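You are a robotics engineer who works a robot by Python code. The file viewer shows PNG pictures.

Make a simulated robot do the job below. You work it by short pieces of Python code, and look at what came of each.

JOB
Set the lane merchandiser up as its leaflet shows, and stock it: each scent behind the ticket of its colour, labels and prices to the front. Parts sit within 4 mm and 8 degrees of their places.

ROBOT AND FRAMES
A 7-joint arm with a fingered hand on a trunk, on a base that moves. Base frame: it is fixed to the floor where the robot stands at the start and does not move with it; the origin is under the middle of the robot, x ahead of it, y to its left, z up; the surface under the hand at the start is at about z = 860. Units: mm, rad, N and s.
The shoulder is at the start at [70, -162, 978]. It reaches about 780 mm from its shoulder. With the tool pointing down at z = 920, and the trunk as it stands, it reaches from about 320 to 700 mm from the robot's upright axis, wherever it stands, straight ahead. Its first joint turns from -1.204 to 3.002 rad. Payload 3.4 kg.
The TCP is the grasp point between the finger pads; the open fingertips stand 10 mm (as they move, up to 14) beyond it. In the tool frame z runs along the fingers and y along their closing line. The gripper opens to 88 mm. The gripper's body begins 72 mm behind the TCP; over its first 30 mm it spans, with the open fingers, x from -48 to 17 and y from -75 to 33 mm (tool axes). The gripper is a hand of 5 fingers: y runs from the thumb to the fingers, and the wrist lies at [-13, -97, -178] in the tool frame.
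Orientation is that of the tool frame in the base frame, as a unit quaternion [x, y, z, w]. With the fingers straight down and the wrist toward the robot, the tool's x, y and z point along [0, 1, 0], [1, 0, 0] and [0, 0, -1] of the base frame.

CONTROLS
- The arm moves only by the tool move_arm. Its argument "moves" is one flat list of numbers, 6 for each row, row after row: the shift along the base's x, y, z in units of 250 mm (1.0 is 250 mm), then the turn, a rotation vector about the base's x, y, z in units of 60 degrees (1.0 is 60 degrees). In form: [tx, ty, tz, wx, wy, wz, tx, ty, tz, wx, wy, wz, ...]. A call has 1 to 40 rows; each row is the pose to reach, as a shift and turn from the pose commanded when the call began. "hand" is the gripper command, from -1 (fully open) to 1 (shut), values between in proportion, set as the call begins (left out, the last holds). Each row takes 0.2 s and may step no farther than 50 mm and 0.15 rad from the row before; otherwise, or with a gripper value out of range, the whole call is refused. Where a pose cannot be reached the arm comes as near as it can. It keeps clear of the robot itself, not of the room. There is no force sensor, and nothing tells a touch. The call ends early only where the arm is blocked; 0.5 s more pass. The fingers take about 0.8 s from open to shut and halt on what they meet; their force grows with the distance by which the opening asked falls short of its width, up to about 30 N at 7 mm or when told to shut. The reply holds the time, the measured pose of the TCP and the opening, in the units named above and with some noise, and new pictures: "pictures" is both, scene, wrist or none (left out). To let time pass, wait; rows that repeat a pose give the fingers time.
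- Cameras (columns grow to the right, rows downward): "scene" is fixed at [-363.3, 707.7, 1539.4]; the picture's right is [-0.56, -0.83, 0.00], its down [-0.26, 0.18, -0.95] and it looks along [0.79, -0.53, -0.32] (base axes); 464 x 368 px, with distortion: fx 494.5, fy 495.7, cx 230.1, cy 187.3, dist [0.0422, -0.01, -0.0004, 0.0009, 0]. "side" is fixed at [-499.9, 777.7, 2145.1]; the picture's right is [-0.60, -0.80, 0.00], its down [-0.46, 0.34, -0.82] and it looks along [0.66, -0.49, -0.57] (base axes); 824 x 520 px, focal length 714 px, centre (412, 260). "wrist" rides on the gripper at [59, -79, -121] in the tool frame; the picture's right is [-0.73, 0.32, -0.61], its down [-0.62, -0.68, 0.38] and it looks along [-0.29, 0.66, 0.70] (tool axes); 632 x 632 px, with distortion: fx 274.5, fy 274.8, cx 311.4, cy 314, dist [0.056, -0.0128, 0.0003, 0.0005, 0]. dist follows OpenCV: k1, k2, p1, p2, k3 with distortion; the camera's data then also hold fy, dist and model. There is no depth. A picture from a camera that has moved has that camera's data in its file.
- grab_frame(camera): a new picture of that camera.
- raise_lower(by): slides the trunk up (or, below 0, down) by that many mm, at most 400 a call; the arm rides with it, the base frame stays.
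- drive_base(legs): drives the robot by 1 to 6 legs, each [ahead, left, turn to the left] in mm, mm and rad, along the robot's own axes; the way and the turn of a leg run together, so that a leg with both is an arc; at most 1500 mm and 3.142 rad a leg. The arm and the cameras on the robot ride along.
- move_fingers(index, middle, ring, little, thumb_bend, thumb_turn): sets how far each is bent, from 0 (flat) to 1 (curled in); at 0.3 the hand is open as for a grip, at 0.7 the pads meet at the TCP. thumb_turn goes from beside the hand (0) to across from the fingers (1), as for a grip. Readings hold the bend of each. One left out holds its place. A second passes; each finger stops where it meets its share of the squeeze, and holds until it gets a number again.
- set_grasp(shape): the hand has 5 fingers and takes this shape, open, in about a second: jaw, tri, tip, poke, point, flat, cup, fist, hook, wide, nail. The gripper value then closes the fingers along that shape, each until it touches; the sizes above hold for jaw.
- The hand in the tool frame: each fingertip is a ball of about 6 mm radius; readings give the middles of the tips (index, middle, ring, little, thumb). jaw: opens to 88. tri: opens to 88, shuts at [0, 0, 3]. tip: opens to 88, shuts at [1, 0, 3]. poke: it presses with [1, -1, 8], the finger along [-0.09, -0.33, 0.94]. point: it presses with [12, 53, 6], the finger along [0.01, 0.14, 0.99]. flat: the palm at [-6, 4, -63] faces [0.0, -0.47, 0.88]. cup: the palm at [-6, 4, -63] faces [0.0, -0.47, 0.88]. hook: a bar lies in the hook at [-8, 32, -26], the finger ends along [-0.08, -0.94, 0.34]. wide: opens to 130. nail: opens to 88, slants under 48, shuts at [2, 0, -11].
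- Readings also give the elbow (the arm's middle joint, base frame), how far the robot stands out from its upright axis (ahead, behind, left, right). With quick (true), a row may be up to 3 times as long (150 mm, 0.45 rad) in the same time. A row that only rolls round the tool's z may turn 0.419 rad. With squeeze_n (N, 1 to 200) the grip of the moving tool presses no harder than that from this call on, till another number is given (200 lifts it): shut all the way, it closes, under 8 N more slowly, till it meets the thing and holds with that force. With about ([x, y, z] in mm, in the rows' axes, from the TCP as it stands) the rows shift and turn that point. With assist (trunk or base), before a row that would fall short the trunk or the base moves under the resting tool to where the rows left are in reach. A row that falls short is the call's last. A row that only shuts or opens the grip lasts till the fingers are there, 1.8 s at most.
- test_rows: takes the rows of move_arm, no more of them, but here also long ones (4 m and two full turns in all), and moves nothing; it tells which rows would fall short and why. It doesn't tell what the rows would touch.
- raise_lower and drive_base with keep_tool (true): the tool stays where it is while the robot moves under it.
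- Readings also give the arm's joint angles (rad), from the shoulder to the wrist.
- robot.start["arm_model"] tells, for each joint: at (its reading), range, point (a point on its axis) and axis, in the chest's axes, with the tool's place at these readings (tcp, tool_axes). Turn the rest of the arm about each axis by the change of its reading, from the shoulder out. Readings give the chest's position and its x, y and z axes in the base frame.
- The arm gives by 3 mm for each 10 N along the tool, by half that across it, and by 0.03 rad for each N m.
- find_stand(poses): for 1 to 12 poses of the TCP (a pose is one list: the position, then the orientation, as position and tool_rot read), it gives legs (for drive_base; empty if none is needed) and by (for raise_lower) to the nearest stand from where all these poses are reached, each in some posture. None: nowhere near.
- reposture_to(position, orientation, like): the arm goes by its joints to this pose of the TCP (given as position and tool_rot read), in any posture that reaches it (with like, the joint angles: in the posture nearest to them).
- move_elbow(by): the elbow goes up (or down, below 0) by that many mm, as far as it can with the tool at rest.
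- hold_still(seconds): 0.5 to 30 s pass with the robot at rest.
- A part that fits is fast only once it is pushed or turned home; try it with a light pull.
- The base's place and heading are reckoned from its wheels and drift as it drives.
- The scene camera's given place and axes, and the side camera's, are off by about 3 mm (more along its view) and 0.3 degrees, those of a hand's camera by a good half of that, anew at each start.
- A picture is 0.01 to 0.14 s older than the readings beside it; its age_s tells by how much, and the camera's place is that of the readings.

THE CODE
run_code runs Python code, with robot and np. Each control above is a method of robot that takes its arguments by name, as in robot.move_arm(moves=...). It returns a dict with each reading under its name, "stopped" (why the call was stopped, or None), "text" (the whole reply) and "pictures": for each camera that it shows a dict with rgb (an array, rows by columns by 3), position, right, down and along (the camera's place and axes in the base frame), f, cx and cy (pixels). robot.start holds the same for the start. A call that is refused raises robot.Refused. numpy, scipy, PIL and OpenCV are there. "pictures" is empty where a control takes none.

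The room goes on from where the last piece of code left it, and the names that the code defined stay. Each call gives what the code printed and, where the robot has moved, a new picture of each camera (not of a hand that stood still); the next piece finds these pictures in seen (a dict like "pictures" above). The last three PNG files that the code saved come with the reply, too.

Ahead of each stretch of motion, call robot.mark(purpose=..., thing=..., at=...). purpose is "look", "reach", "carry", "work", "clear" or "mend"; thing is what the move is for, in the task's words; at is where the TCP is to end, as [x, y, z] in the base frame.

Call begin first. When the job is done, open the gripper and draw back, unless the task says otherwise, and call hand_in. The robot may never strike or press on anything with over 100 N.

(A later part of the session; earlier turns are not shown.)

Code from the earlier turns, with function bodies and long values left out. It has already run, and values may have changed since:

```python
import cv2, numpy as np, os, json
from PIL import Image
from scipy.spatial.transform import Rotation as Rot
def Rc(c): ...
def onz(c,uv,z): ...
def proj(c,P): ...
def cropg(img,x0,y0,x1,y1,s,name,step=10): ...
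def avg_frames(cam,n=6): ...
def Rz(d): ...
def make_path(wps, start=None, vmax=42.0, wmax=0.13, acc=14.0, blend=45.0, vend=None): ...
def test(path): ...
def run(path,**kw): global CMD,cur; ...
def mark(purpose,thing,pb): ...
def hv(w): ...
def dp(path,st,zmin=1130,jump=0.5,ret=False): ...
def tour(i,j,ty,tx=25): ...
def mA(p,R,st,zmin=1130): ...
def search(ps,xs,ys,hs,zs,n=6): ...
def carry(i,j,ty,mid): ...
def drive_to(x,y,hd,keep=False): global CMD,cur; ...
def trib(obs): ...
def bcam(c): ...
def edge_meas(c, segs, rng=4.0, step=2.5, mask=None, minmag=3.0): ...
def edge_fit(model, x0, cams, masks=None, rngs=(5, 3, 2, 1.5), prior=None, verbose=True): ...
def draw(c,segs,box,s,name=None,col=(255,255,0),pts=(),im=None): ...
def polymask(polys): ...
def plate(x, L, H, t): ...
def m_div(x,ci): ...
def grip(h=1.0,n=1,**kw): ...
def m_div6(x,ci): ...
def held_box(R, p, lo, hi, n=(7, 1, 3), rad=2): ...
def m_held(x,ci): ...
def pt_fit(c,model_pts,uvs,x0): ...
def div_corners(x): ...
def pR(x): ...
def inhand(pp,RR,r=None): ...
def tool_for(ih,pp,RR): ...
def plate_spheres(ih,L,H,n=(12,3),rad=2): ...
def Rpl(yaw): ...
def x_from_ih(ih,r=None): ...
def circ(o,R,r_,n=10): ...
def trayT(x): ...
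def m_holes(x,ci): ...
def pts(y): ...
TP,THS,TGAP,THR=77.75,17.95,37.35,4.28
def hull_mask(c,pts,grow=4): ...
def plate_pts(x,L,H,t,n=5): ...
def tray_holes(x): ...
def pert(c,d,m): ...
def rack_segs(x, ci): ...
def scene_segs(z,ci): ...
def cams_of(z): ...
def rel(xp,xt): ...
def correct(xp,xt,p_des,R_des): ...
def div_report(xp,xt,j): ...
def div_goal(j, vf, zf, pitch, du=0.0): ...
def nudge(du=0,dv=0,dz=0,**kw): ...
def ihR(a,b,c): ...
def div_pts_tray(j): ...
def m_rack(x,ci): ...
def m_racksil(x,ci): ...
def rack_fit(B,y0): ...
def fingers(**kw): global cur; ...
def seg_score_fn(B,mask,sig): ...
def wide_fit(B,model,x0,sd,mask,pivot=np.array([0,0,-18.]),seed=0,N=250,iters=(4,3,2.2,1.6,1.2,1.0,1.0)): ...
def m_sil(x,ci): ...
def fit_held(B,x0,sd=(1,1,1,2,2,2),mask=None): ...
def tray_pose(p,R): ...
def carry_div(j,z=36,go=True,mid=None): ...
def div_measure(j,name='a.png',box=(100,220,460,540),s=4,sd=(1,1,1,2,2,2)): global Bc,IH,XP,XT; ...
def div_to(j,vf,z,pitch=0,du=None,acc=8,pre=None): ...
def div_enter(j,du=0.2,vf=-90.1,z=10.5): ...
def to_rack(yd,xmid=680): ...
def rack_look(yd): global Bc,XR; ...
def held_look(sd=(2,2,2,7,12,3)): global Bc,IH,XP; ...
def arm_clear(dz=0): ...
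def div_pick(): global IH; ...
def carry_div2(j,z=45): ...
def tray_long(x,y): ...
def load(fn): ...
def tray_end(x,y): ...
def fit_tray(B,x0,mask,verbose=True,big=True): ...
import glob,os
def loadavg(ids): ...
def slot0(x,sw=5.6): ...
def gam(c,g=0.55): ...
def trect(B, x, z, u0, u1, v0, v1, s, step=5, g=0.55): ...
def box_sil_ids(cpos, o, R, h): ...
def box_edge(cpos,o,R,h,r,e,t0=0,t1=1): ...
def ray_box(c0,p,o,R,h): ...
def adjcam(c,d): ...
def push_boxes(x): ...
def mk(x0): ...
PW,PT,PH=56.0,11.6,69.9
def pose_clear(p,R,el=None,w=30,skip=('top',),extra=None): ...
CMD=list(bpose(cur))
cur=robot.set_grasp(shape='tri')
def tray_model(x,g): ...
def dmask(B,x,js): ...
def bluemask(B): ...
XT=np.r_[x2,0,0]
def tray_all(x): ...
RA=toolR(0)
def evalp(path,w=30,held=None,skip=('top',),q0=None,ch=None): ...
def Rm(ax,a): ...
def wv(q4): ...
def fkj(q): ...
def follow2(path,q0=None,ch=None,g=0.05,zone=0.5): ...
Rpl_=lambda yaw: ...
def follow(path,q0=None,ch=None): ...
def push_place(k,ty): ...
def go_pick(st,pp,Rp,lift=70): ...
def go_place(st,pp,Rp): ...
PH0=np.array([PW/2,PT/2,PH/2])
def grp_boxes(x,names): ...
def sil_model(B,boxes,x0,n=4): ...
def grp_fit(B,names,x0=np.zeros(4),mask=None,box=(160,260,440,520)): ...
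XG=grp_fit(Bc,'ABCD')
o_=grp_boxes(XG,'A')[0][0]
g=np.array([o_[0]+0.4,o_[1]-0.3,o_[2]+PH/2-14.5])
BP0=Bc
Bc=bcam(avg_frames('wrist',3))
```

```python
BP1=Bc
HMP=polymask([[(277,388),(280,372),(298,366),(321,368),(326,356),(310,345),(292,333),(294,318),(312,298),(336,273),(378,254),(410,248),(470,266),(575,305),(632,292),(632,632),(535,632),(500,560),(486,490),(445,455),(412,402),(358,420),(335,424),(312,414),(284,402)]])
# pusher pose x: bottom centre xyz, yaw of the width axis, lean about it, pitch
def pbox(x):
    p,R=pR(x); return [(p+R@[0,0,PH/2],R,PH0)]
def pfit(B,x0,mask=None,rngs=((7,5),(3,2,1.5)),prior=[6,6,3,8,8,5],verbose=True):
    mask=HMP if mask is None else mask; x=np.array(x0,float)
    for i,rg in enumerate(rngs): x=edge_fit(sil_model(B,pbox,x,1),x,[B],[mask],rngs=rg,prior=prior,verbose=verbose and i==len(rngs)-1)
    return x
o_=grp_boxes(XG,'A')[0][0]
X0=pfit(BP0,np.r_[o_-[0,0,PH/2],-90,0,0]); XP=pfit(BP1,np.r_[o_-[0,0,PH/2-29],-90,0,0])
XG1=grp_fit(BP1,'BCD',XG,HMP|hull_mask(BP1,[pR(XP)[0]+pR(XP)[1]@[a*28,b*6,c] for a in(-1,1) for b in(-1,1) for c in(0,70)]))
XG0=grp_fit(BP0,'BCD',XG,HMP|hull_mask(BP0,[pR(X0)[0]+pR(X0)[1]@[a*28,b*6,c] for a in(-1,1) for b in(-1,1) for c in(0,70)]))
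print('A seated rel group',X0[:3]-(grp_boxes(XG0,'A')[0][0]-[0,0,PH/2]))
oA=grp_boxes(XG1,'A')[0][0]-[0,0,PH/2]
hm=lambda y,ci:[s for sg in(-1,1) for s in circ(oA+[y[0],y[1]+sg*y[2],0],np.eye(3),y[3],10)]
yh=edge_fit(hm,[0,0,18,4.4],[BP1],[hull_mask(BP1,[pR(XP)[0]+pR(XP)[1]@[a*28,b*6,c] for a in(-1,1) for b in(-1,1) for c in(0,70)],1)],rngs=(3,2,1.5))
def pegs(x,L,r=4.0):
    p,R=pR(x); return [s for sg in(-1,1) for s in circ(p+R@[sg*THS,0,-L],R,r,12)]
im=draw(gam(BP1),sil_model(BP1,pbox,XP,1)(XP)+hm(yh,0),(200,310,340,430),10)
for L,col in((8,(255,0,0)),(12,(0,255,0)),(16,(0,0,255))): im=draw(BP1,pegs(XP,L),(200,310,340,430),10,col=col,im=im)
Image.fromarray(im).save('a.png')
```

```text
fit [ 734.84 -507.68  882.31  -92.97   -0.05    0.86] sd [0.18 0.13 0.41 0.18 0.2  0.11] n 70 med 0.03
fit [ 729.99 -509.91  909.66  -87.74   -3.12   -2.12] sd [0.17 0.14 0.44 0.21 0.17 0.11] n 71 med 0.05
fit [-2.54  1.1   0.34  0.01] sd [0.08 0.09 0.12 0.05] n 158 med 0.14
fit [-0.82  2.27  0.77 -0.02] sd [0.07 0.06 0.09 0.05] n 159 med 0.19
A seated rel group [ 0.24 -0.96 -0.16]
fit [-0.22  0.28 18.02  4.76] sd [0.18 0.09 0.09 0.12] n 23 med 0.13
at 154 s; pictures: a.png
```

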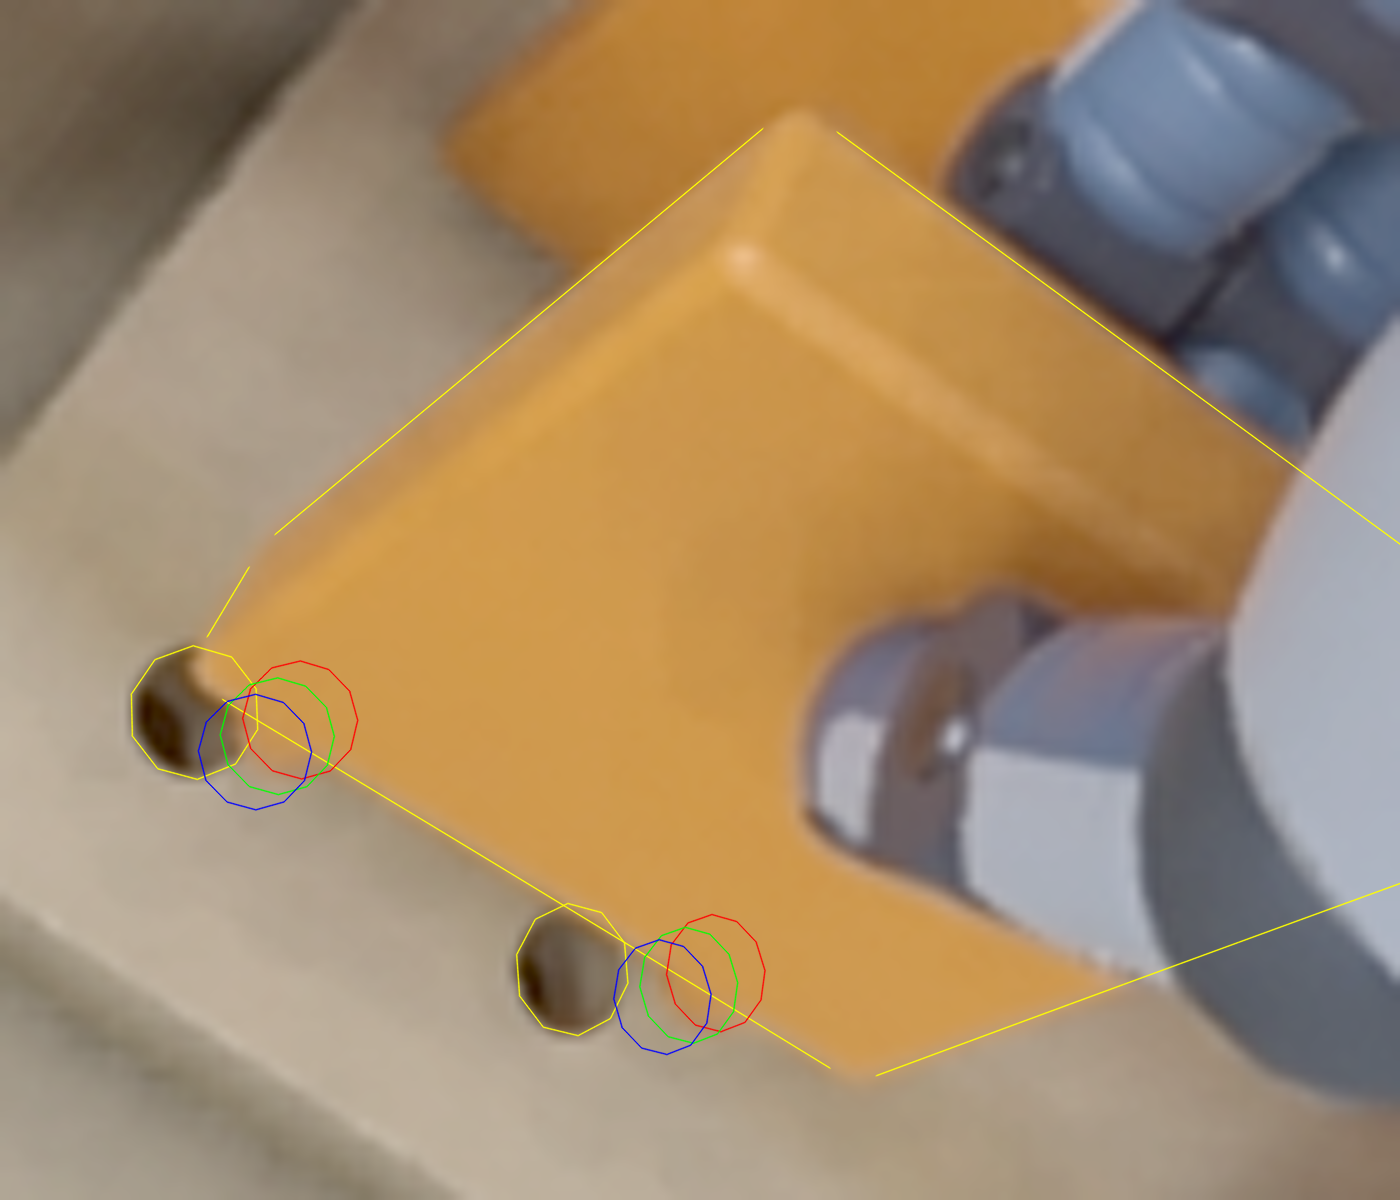

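```python
PEG=12.0
IH=inhand(*pR(XP)); print(IH[0])
def push_spheres(ih): 
    g=np.array([[a,0,c] for a in(-23,0,23) for c in(5,25,45,65)]+[[-18,0,-7],[18,0,-7]]); return np.c_[g@ih[1].T+ih[0],np.full(len(g),7)]
def push_goal(k,z,du=0,dv=0): return np.array([(k-1.5)*TP+du,dv,z]),np.eye(3)
def push_carry(k,z=27,go=True):
    pS,RS=tool_for(IH,*tray_pose(*push_goal(k,z))); p=CMD[0]
    Rp=lambda yw: tool_for(IH,[0,0,0],Rz(yw-90))[1]
    path=make_path([([p[0],p[1],max(p[2]+15,1000)],CMD[1],25),([min(p[0],700),p[1]+5,1095],Rp(2),60),([688,-330,1150],Rp(25),110),([min(max(pS[0],650),715),10,1148],Rp(72),90),([pS[0],pS[1],1075],RS,45),(pS,RS)],acc=12)
    e=evalp(path,12,push_spheres(IH)); print(e)
    if go and test(path) and e['cl']>12: run(path); return True
def push_pts(x):
    p,R=pR(x); return [p+R@[a*PW/2,b*PT/2,c] for a in(-1,1) for b in(-1,1) for c in(0,PH)]+[p+R@[a*THS+d,b*4,-PEG] for a in(-1,1) for b in(-1,1) for d in(-4,4)]
def push_measure(k,name='a.png',box=(170,300,370,480),s=7):
    global XT,XP,IH,Bc
    Bc=bcam(avg_frames('wrist',4)); XP=pfit(Bc,x_from_ih(IH)); IH=inhand(*pR(XP))
    m=HMP|hull_mask(Bc,push_pts(XP),2)|bluemask(Bc)
    for xq in PUSHED: m|=hull_mask(Bc,[trayT(XT)[0](*q) for q in push_pts(xq)],4)
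    XT=fit_tray(Bc,XT,m); p,R=rel(XP,XT)
    for sg in(-1,1):
        t=p+R@[sg*THS,0,-PEG]; print('  peg %+d: du %.2f dv %.2f z %.2f'%(sg,t[0]-(k-1.5)*TP-sg*THS,t[1],t[2]))
    print('  angles',Rot.from_matrix(R).as_euler('ZXY',degrees=True).round(2),'ih',IH[0].round(1),cur['fingertips'])
    f,o,Rt=trayT(XT); im=draw(gam(Bc,.8),sil_model(Bc,pbox,XP,1)(XP)+tray_all(XT),box,s)
    draw(Bc,pegs(XP,PEG),box,s,name,col=(0,255,0),im=im)
PUSHED=[]
if push_carry(0): push_measure(0)
```

```text
[-2.1  -2.87 56.74]
{'cl': 24, 'k': 'green2', 'm': np.float64(0.31), 'dq': np.float64(0.14), 'q2': np.float64(1.73), 'n': 25, 'qe': array([ 1.55,  0.31, -1.93,  1.81,  1.21, -0.55,  0.42])}
  test: every row is in reach
t 159.7 stop None b [595.9 128.5 970.3] err [ 0.9  1.7 -0.4] [ 0.01 -0.19  0.43] w 8.0 q [ 1.5   0.32 -1.89  1.8   1.2  -0.58  0.39] el [ 608. -224. 1225.] ch 1255.4
fit [595.38 129.85 914.56  -5.68   1.82   0.8 ] sd [0.23 0.21 0.51 0.19 0.2  0.17] n 70 med 0.05
fit [711.75 116.59 885.83  -4.31   0.81  -0.07] sd [0.06 0.04 0.13 0.02 0.14 0.06] n 306 med 0.17
  peg -1: du -0.54 dv 5.52 z 17.07
  peg +1: du -0.56 dv 4.67 z 16.53
  angles [-1.37  1.01  0.85] ih [-1.3 -1.7 55.7] [[8.2, 7.9, 2.7], [-8.2, 7.8, 3.1], [-20.5, -4.4, -54.3], [-31.5, -4.7, -59.5], [0.2, -11.6, 1.8]]
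at 160 s; pictures: scene, wrist, side, a.png
```

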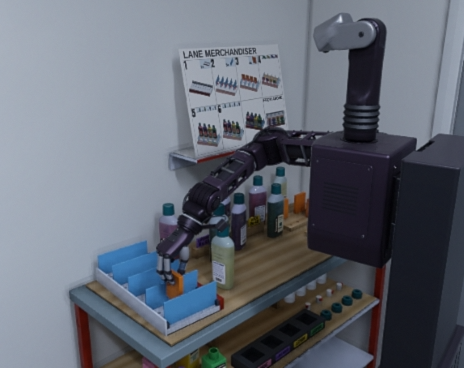

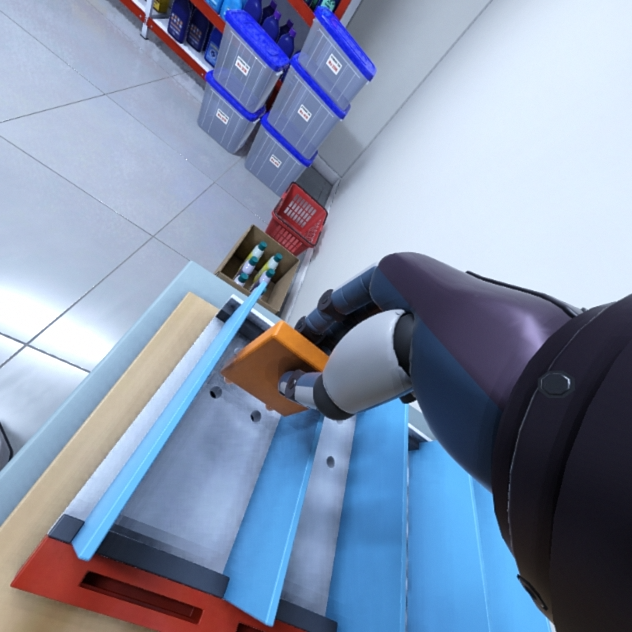

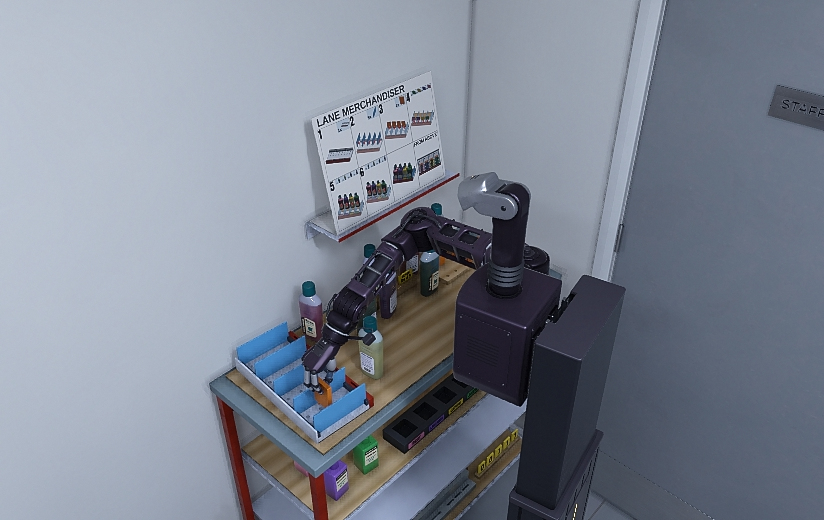

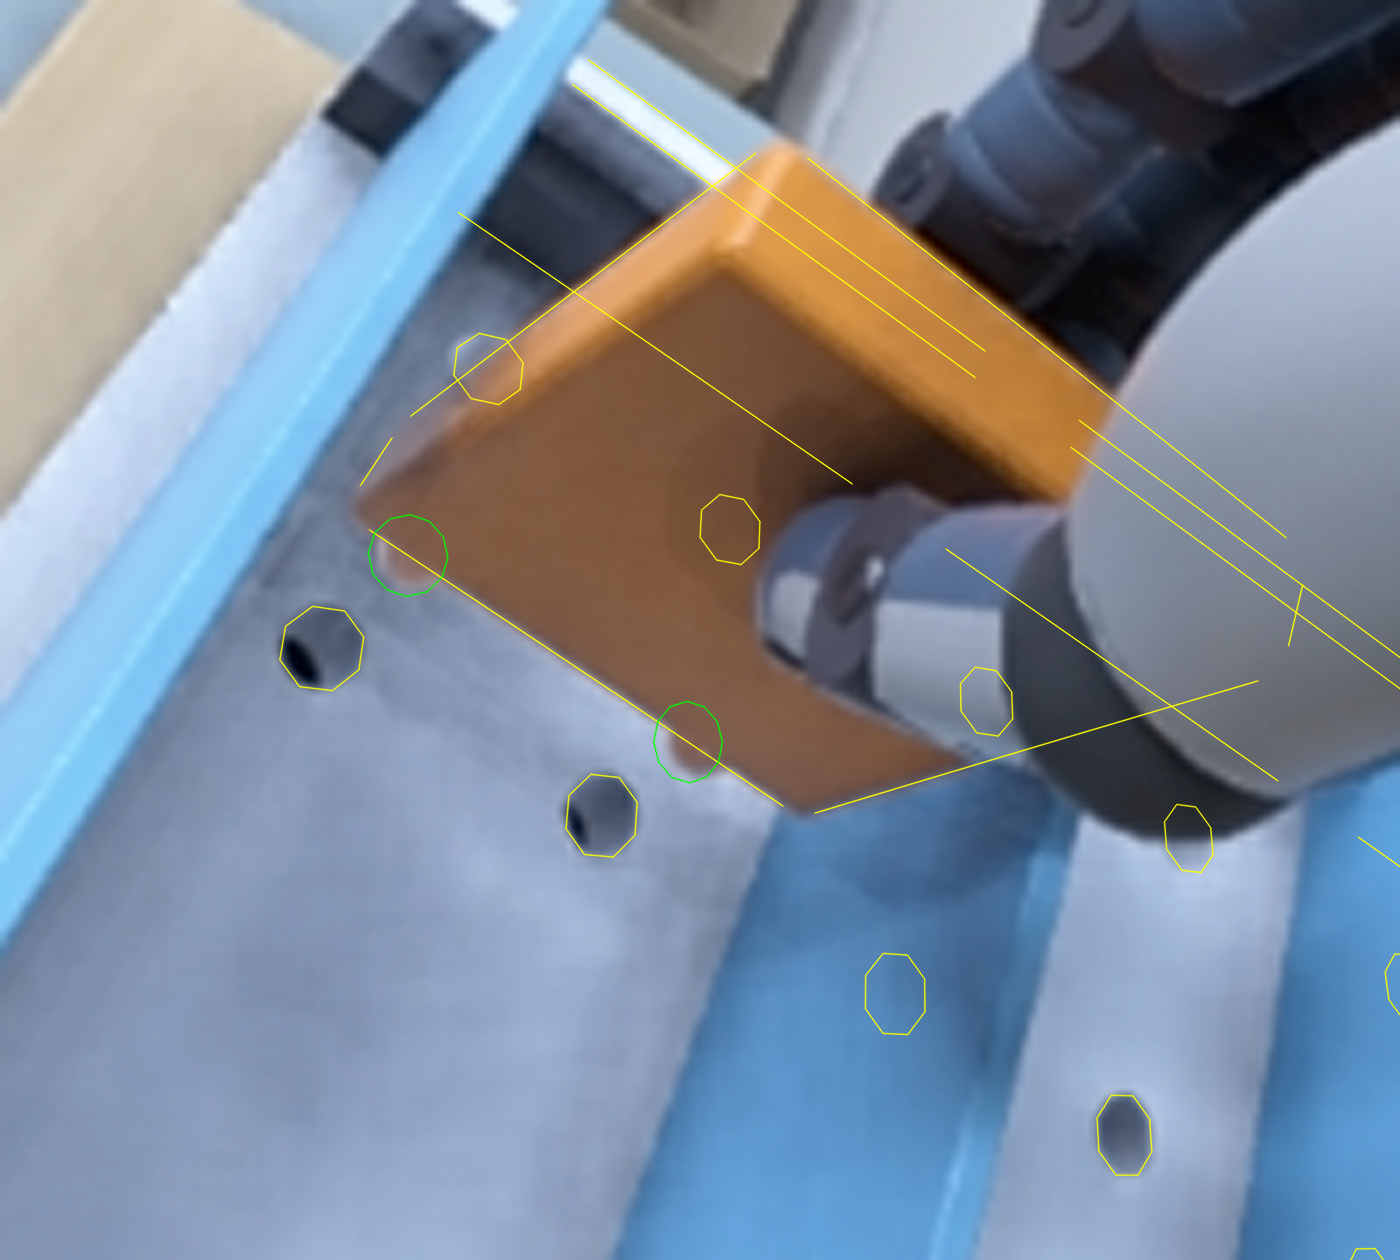

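```python
def push_to(k,zpeg,du=0,dv=0,acc=7,pre=None):
    xt=np.r_[XT[:4],XT[4:]]; A=correct(XP,xt,*push_goal(k,zpeg+PEG,du,dv))
    # keep the pusher plumb, whatever tilt the tray fit shows
    pp,RR=pR(XP); dR=Rz(XT[3])@RR.T; tip=trayT(XT)[0]((k-1.5)*TP+du,dv,zpeg); A=(tip+dR@(CMD[0]-(pp+RR@[0,0,-PEG])),dR@CMD[1])
    w=[A] if pre is None else [(A[0]+[0,0,pre],A[1],3),A]
    return run(make_path(w,acc=acc))
push_to(0,3.5,pre=4); push_measure(0,box=(190,340,320,450),s=11)
```

```text
t 161.6 stop None b [594.6 124.9 956.1] err [ 0.1  0.8 -1.3] [0.01 0.13 0.36] w 8.6 q [ 1.49  0.3  -1.91  1.78  1.22 -0.58  0.34] el [ 607. -221. 1224.] ch 1255.4
fit [594.84 124.38 903.17  -4.79  -2.37   0.87] sd [0.15 0.18 0.47 0.22 0.21 0.12] n 71 med 0.08
fit [711.6  117.9  885.19  -4.29   0.95  -0.07] sd [0.11 0.04 0.21 0.02 0.13 0.1 ] n 277 med 0.19
  peg -1: du -0.47 dv -2.50 z 6.46
  peg +1: du -0.47 dv -2.84 z 5.88
  angles [-0.49 -3.32  0.93] ih [-1.7 -1.6 52.9] [[7.0, 6.6, 2.7], [-8.2, 7.8, 3.1], [-20.5, -4.4, -54.3], [-31.5, -4.7, -59.5], [0.2, -11.6, 1.8]]
at 162 s; pictures: scene, wrist, side, a.png
```

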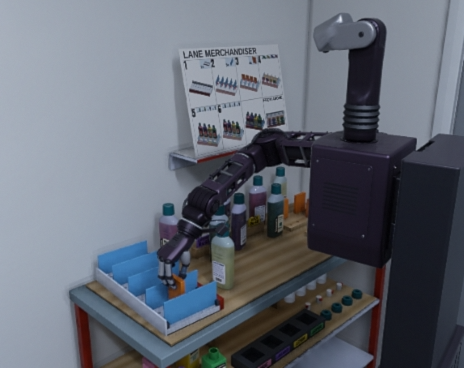

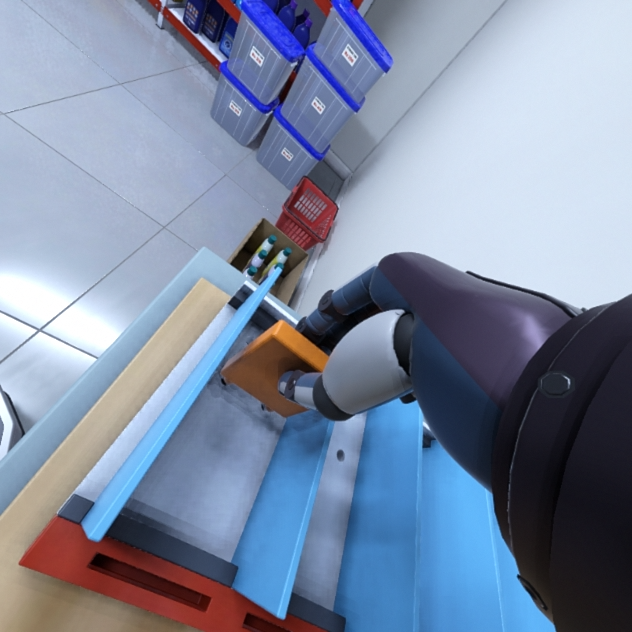

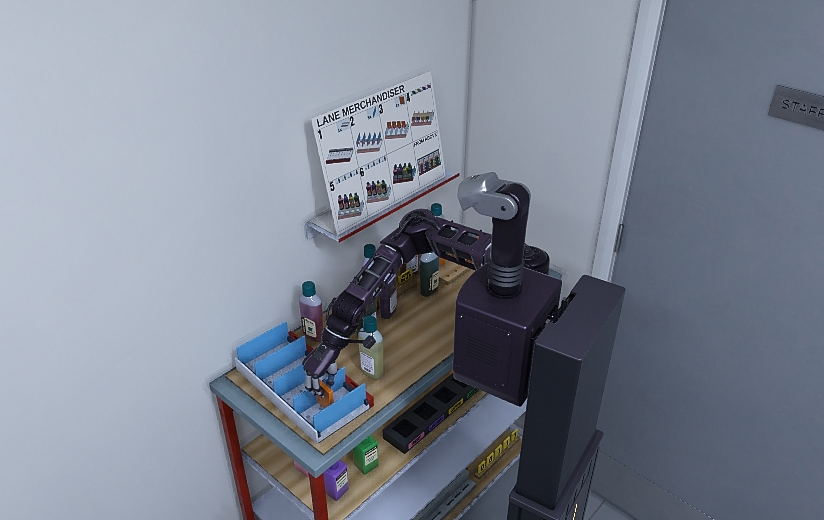

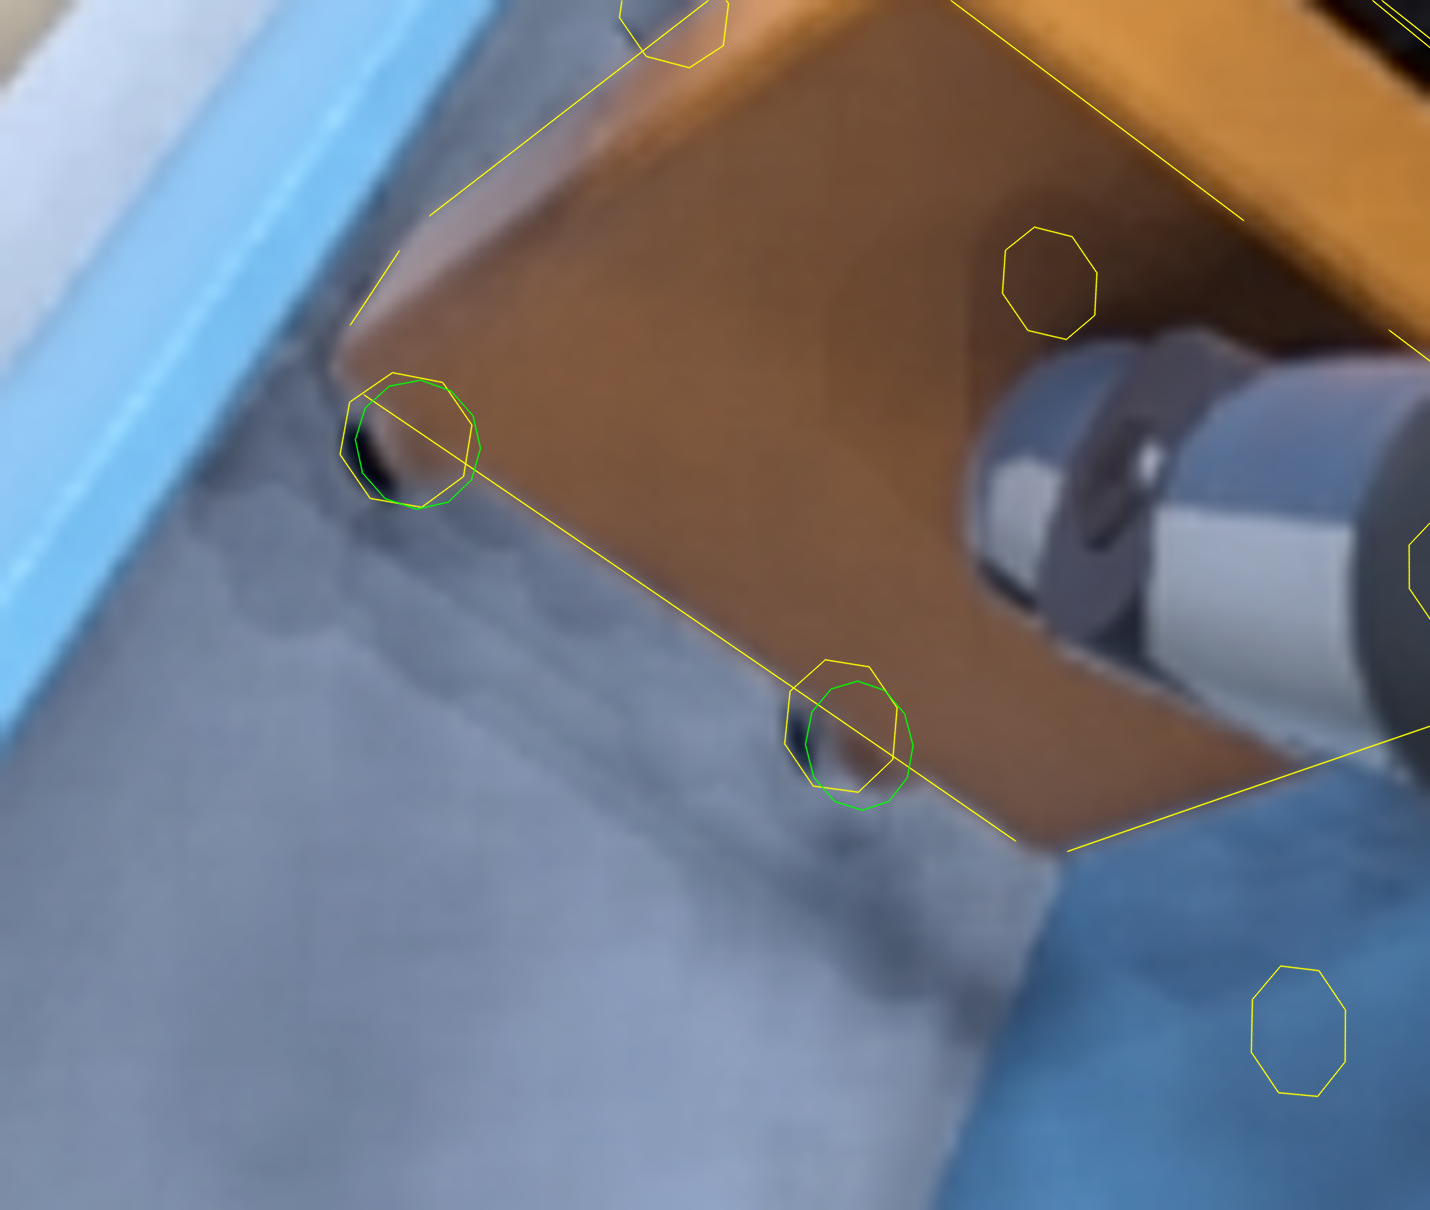

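```python
fs=sorted(glob.glob('pics/*_wrist.json')); ids=[int(f_[5:8]) for f_ in fs[-14:]]; print([(i,np.round(bcam(load(f'pics/{i:03d}_wrist.json'))['position'])) for i in ids])
BQ2=bcam(avg_frames('wrist',8))
def enh(B,box,s,lo=0,hi=170):
    x0,y0,x1,y1=box; im=cv2.resize(B['rgb'][y0:y1,x0:x1].astype(np.float32),None,fx=s,fy=s,interpolation=cv2.INTER_CUBIC); return np.clip((im-lo)*255/(hi-lo),0,255).astype(np.uint8)
Image.fromarray(enh(BQ2,(205,310,335,430),11,0,170)).save('a.png')
```

```text
[(369, array([ 653., -449., 1086.])), (370, array([ 653., -449., 1086.])), (371, array([ 653., -449., 1086.])), (372, array([ 653., -449., 1086.])), (375, array([ 533.,   48., 1088.])), (376, array([ 533.,   48., 1088.])), (377, array([ 533.,   48., 1088.])), (378, array([ 533.,   48., 1088.])), (379, array([ 533.,   48., 1088.])), (381, array([ 534.,   48., 1077.])), (382, array([ 534.,   48., 1077.])), (383, array([ 534.,   48., 1077.])), (384, array([ 534.,   48., 1077.])), (385, array([ 534.,   48., 1077.]))]
at 162 s; pictures: a.png
```

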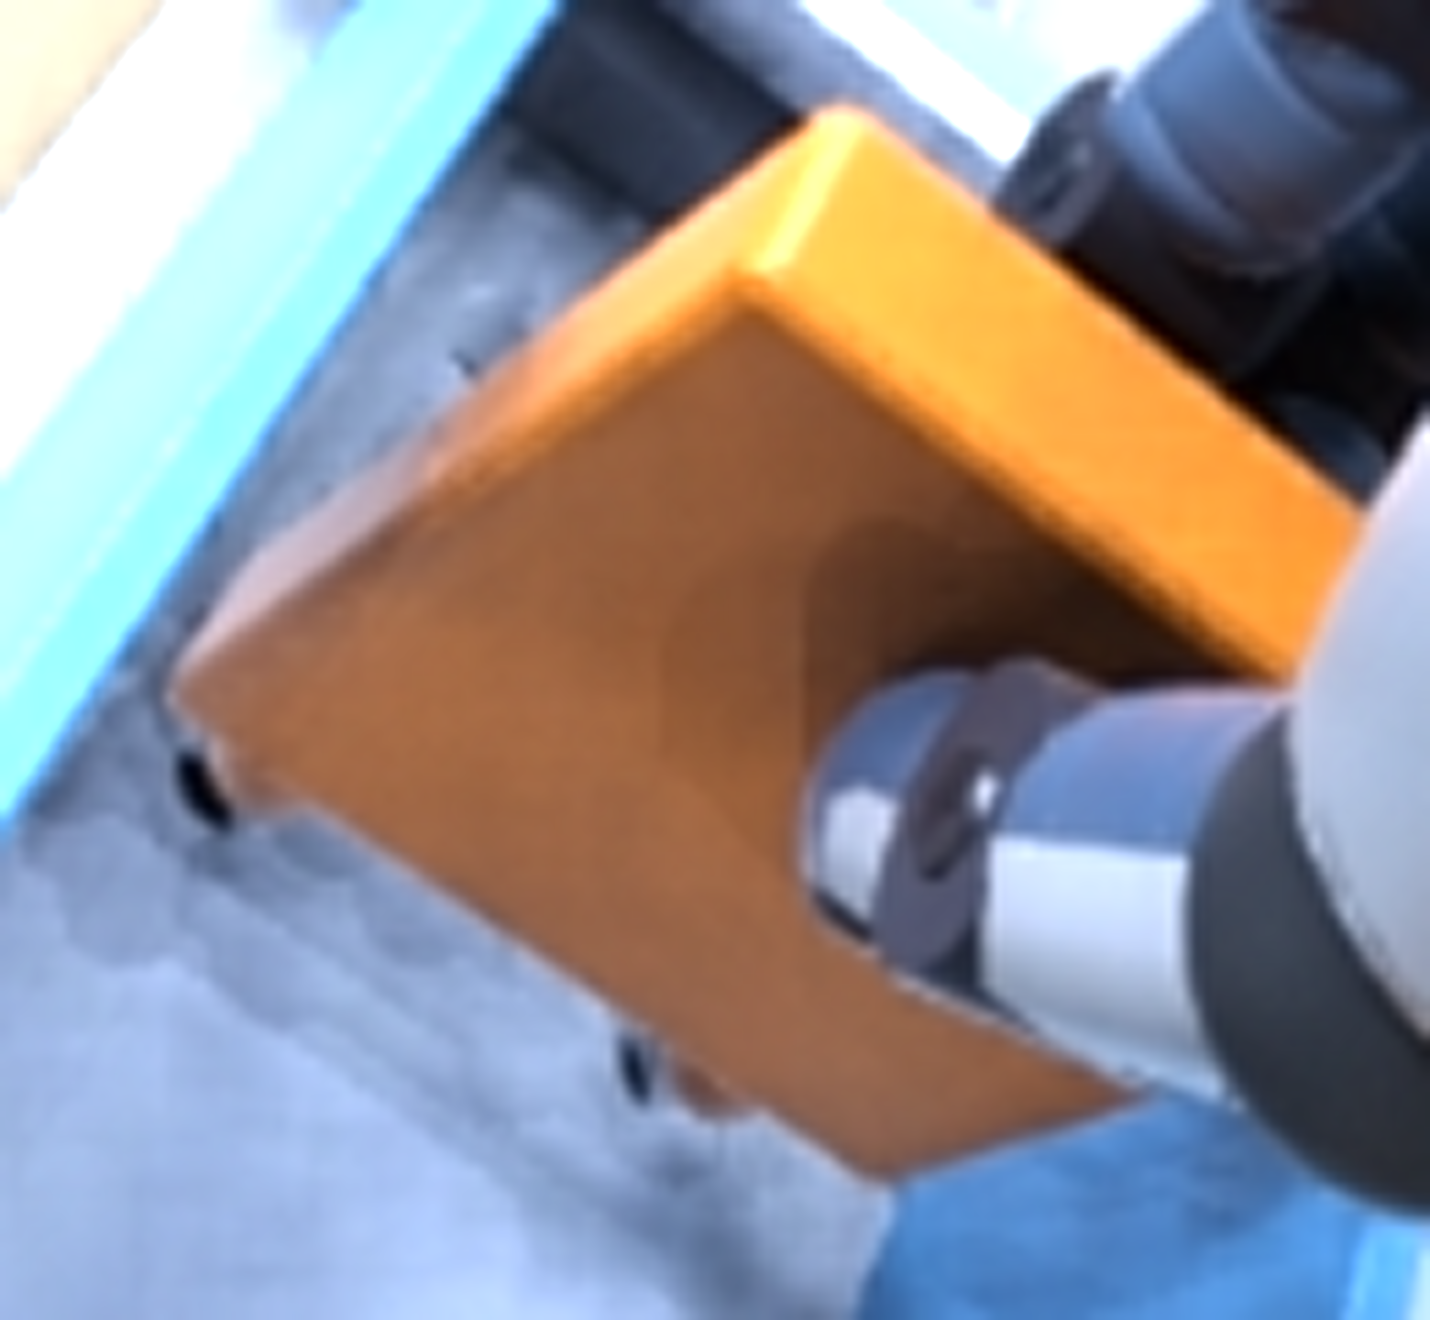

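```python
def peg_off(k,h,B=None,xp=None,xt=None):
    B=Bc if B is None else B; xp=XP if xp is None else xp; xt=XT if xt is None else xt
    f,o,Rt=trayT(xt); pp,RR=pR(xp); out=[]
    for sg in(-1,1):
        H=f((k-1.5)*TP+sg*THS,0,0); T=onz(B,proj(B,pp+RR@[sg*THS,0,-PEG]),H[2]+h); out.append((Rt.T@(T-H))[:2])
    return np.array(out)
for h in(2,3,4,5): print(h,peg_off(0,h).round(2).tolist())
Bq1=loadavg([375,376,377,378,379])
for B_,x0 in((BP0,X0),(BP1,[729.99,-509.91,909.66,-87.74,-3.12,-2.12]),(Bq1,[595.38,129.85,914.56,-5.68,1.82,.8]),(BQ2,XP)):
    x=pfit(B_,x0,rngs=((3,2),(1.5,1.5)),verbose=False); pp,RR=pR(x); C=Rc(B_)
    print(x.round(2),'pinch in cam',(C@(pp+RR@[0,0,55]-B_['position'])).round(1),'bottom',(C@(pp-B_['position'])).round(1))
```

```text
2 [[0.41, -0.66], [1.03, -1.25]]
3 [[0.21, -1.07], [0.64, -1.67]]
4 [[0.02, -1.49], [0.24, -2.08]]
5 [[-0.18, -1.91], [-0.15, -2.49]]
[ 734.85 -507.68  882.3   -92.98   -0.04    0.86] pinch in cam [ -3.8  29.7 153.9] bottom [-37.7  50.5 191.8]
[ 730.   -509.91  909.65  -87.74   -3.13   -2.13] pinch in cam [ -5.5  29.2 154.5] bottom [-38.3  53.6 191.3]
[595.36 129.82 914.62  -5.66   1.84   0.81] pinch in cam [ -5.4  29.  153.4] bottom [-38.3  51.6 191.2]
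[594.86 124.42 903.08  -4.86  -2.36   0.87] pinch in cam [ -3.7  27.8 153.2] bottom [-37.7  51.7 189.3]
at 162 s; pictures: none, as the robot has not moved
```

```python
def push_enter(k,h,depth=3.0,off=None):
    off=peg_off(k,h) if off is None else off; m=off.mean(0); yaw=-np.degrees((off[1,1]-off[0,1])/(2*THS))
    Rt=Rz(XT[3]); p=CMD[0]-Rt@np.r_[m,0]; R=Rz(yaw*0.8)@CMD[1]; print('  shift',-m.round(2),'yaw',round(yaw,2))
    A=(p-[0,0,0.3],R); run([A,A]+make_path([(p-[0,0,h+depth],R)],start=A,acc=2.5))
def push_look(k,hs=(0,)):
    push_measure(k,name=None); Image.fromarray(enh(Bc,(205,310,335,430),9,0,190)).save('a.png')
    for h in hs: print(h,peg_off(k,h).round(2).tolist())
push_enter(0,3.0); push_look(0,(0,-2,-3))
```

```text
shift [-0.43  1.37] yaw 0.94
t 162.8 stop None b [595.1 125.2 950.2] err [ 1.  -0.3 -1.2] [0.03 0.23 0.06] w 9.0 q [ 1.48  0.3  -1.91  1.77  1.22 -0.57  0.32] el [ 607. -224. 1217.] ch 1255.4
fit [594.42 124.07 895.74  -3.1   -0.53   0.07] sd [0.14 0.21 0.48 0.28 0.17 0.1 ] n 73 med 0.1
fit [711.45 116.99 884.39  -4.19   0.76  -0.09] sd [0.08 0.04 0.19 0.02 0.11 0.09] n 281 med 0.16
  peg -1: du -0.62 dv -1.96 z -0.39
  peg +1: du -0.62 dv -1.28 z -0.50
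  angles [ 1.09 -1.29  0.18] ih [-0.9 -2.3 54.4] [[7.0, 6.6, 2.7], [-8.2, 7.8, 3.1], [-20.5, -4.4, -54.3], [-31.5, -4.7, -59.5], [0.2, -11.6, 1.8]]
0 [[-0.7, -2.13], [-0.83, -1.5]]
-2 [[-0.3, -1.3], [-0.05, -0.65]]
-3 [[-0.11, -0.88], [0.34, -0.23]]
at 163 s; pictures: scene, wrist, side, a.png
```

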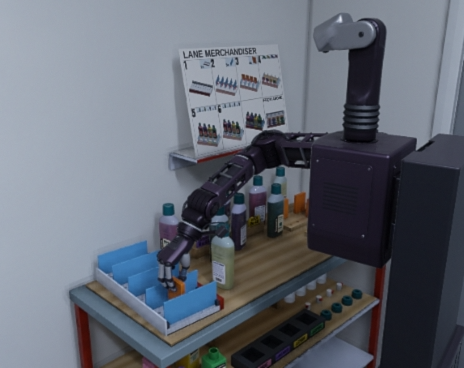

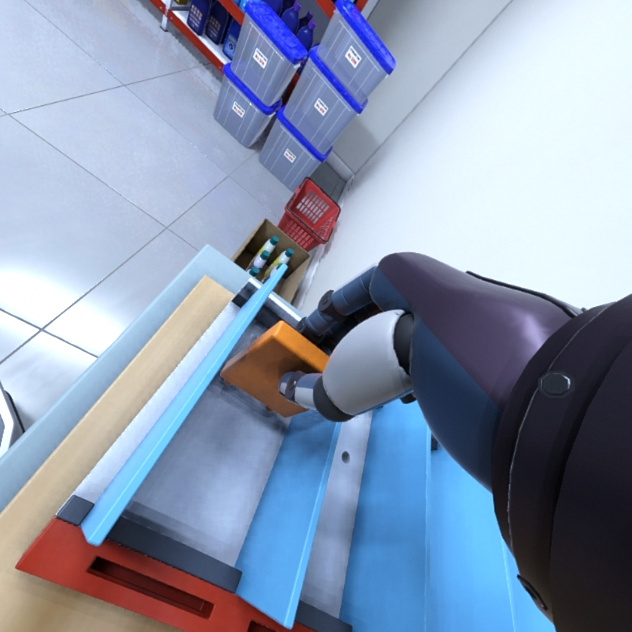

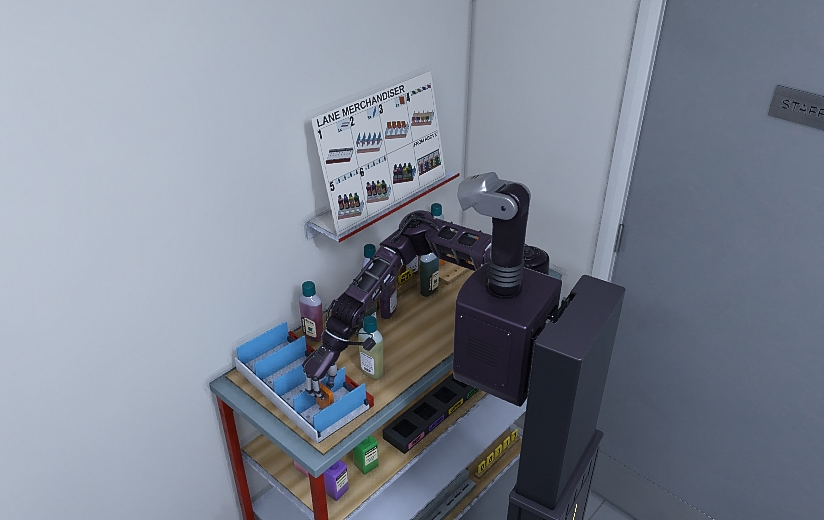

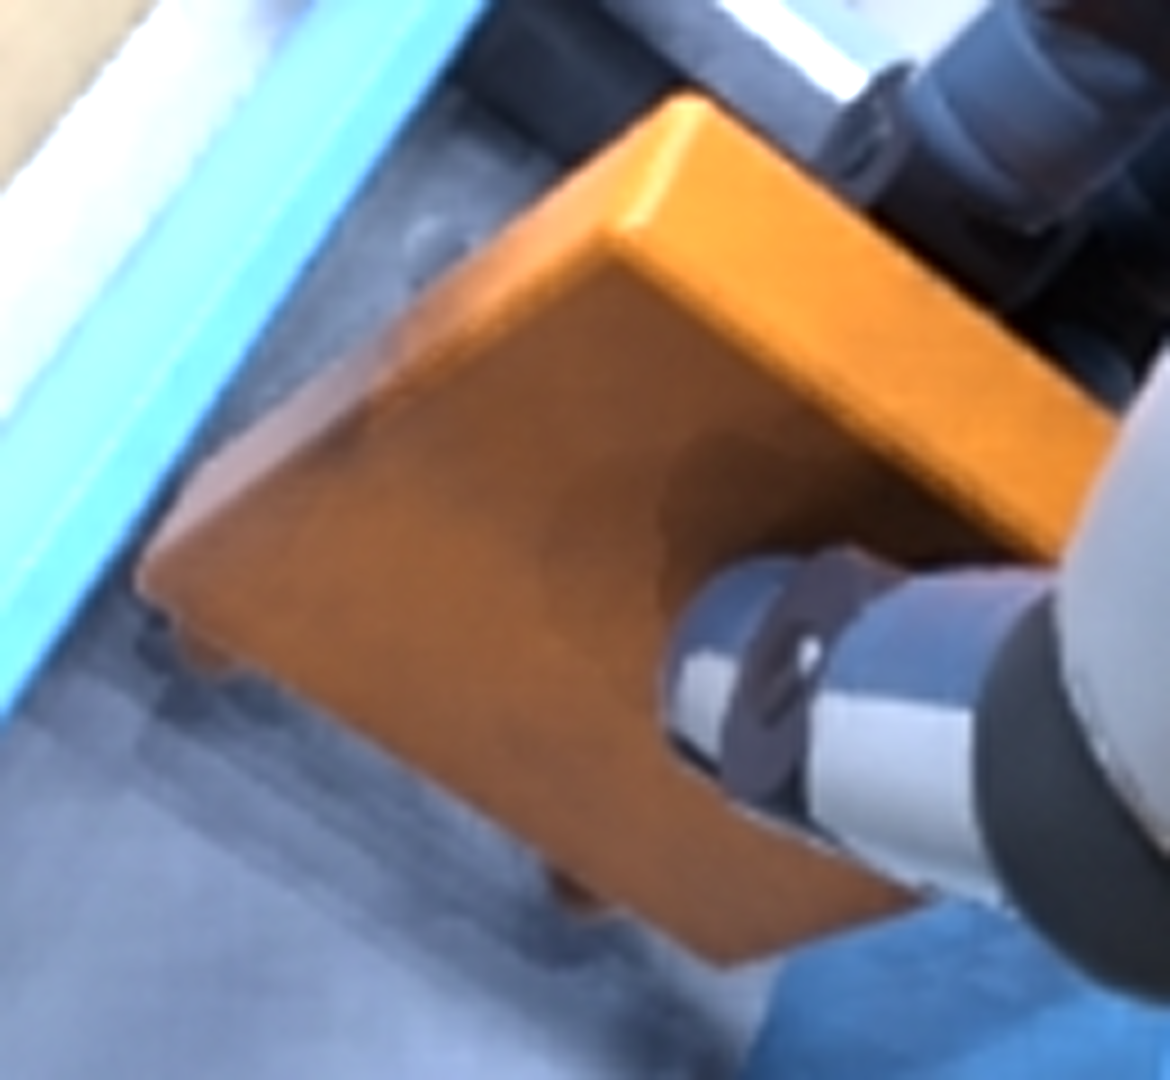

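```python
nudge(du=0.2,dv=0.9,dz=-5,acc=2.5); push_look(0,(-4,-6,-8))
```

```text
t 163.9 stop None b [595.2 128.2 948.3] err [0.8 1.8 1.9] [ 0.23 -0.02  0.06] w 9.4 q [ 1.47  0.29 -1.91  1.76  1.22 -0.57  0.32] el [ 606. -217. 1216.] ch 1254.7
fit [595.38 125.24 895.19  -3.03  -1.85   0.11] sd [0.17 0.2  0.47 0.26 0.19 0.12] n 72 med 0.12
fit [712.73 117.6  884.72  -4.25   0.81  -0.07] sd [0.09 0.05 0.2  0.03 0.11 0.09] n 268 med 0.16
  peg -1: du -0.98 dv -1.86 z -1.29
  peg +1: du -0.99 dv -1.10 z -1.41
  angles [ 1.22 -2.65  0.2 ] ih [-1.7 -4.3 53. ] [[7.0, 6.6, 2.7], [-8.2, 7.8, 3.1], [-20.5, -4.4, -54.3], [-31.5, -4.7, -59.5], [0.2, -11.6, 1.8]]
-4 [[-0.45, -0.74], [0.02, -0.02]]
-6 [[-0.05, 0.1], [0.8, 0.82]]
-8 [[0.34, 0.93], [1.59, 1.66]]
at 164 s; pictures: scene, wrist, side, a.png
```

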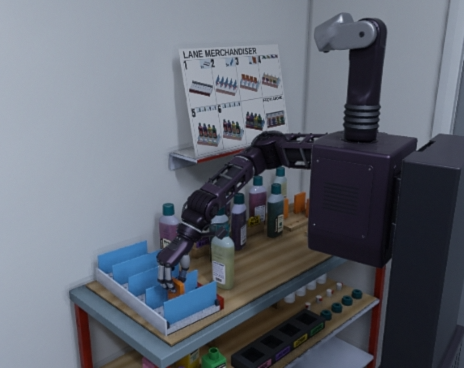

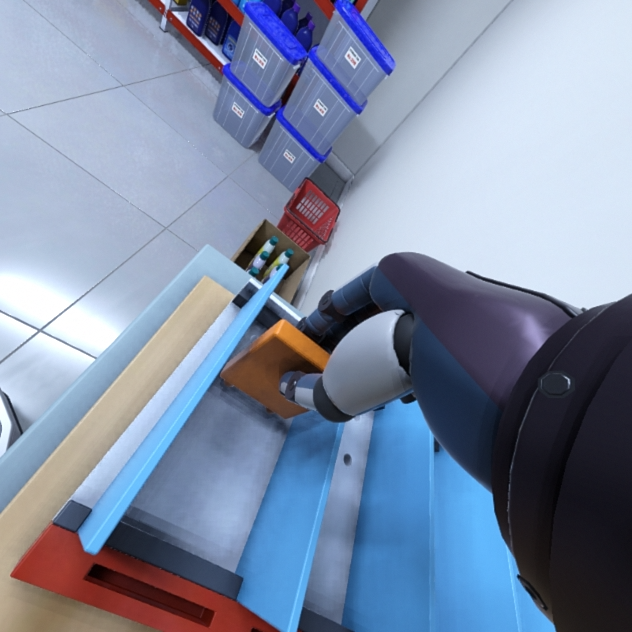

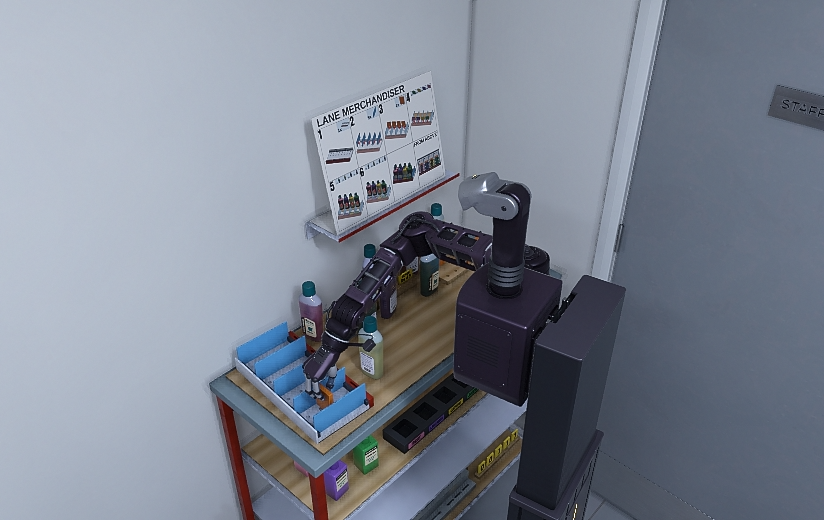

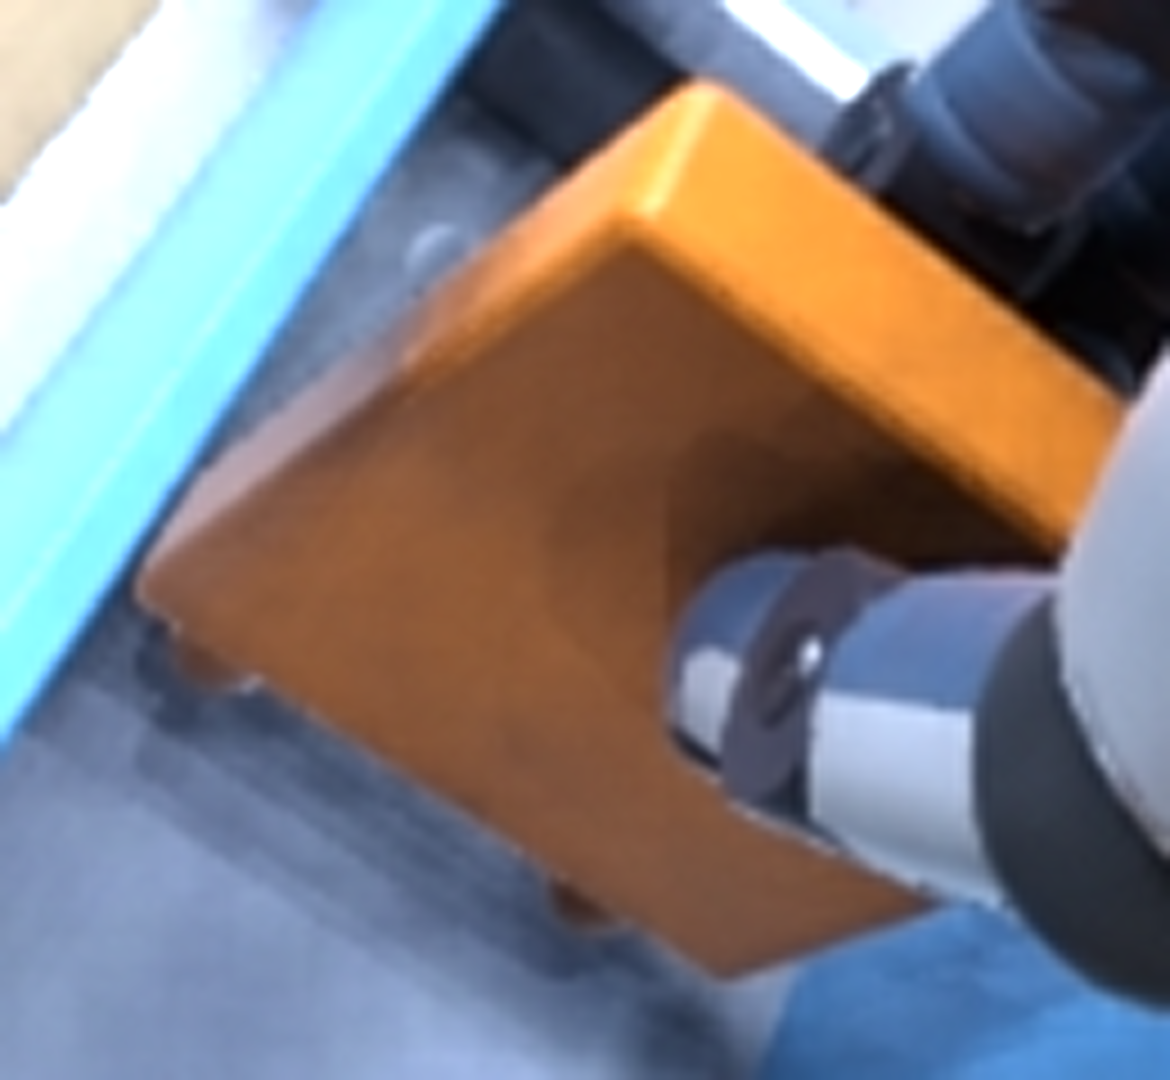

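```python
PEG=11.0
mark('mend','pusher',CMD[0]+[1,0,-8])
Rt=Rz(XT[3]); p=CMD[0].copy(); Rn=Rz(-0.9)@CMD[1]
run([(p+Rt@[0.2,0,3.0],CMD[1]),(p+Rt@[0.8,0.3,4.8],Rn),(p+Rt@[1.0,0.4,4.8],Rn)]); push_look(0,(0,1))
```

```text
t 164.6 stop None b [596.6 126.1 949.1] err [ 1.2 -0.6 -2.1] [0.27 0.32 0.5 ] w 9.4 q [ 1.47  0.3  -1.91  1.76  1.21 -0.58  0.33] el [ 607. -219. 1217.] ch 1255.6
fit [600.8  127.57 886.27  -5.01  -5.37  -2.93] sd [0.33 0.31 0.8  0.29 0.35 0.26] n 61 med 0.21
fit [710.77 116.6  885.13  -4.29   0.89  -0.03] sd [0.1  0.05 0.21 0.02 0.11 0.09] n 265 med 0.17
  peg -1: du 6.72 dv 1.65 z -10.67
  peg +1: du 6.67 dv 1.40 z -8.85
  angles [-0.72 -6.25 -2.92] ih [-6.   0.2 62.7] [[7.0, 6.6, 2.7], [-8.2, 7.8, 3.1], [-20.5, -4.4, -54.3], [-31.5, -4.7, -59.5], [0.2, -11.6, 1.8]]
0 [[4.34, -2.71], [3.05, -2.24]]
1 [[4.12, -3.12], [2.64, -2.66]]
at 165 s; pictures: scene, wrist, side, a.png
```

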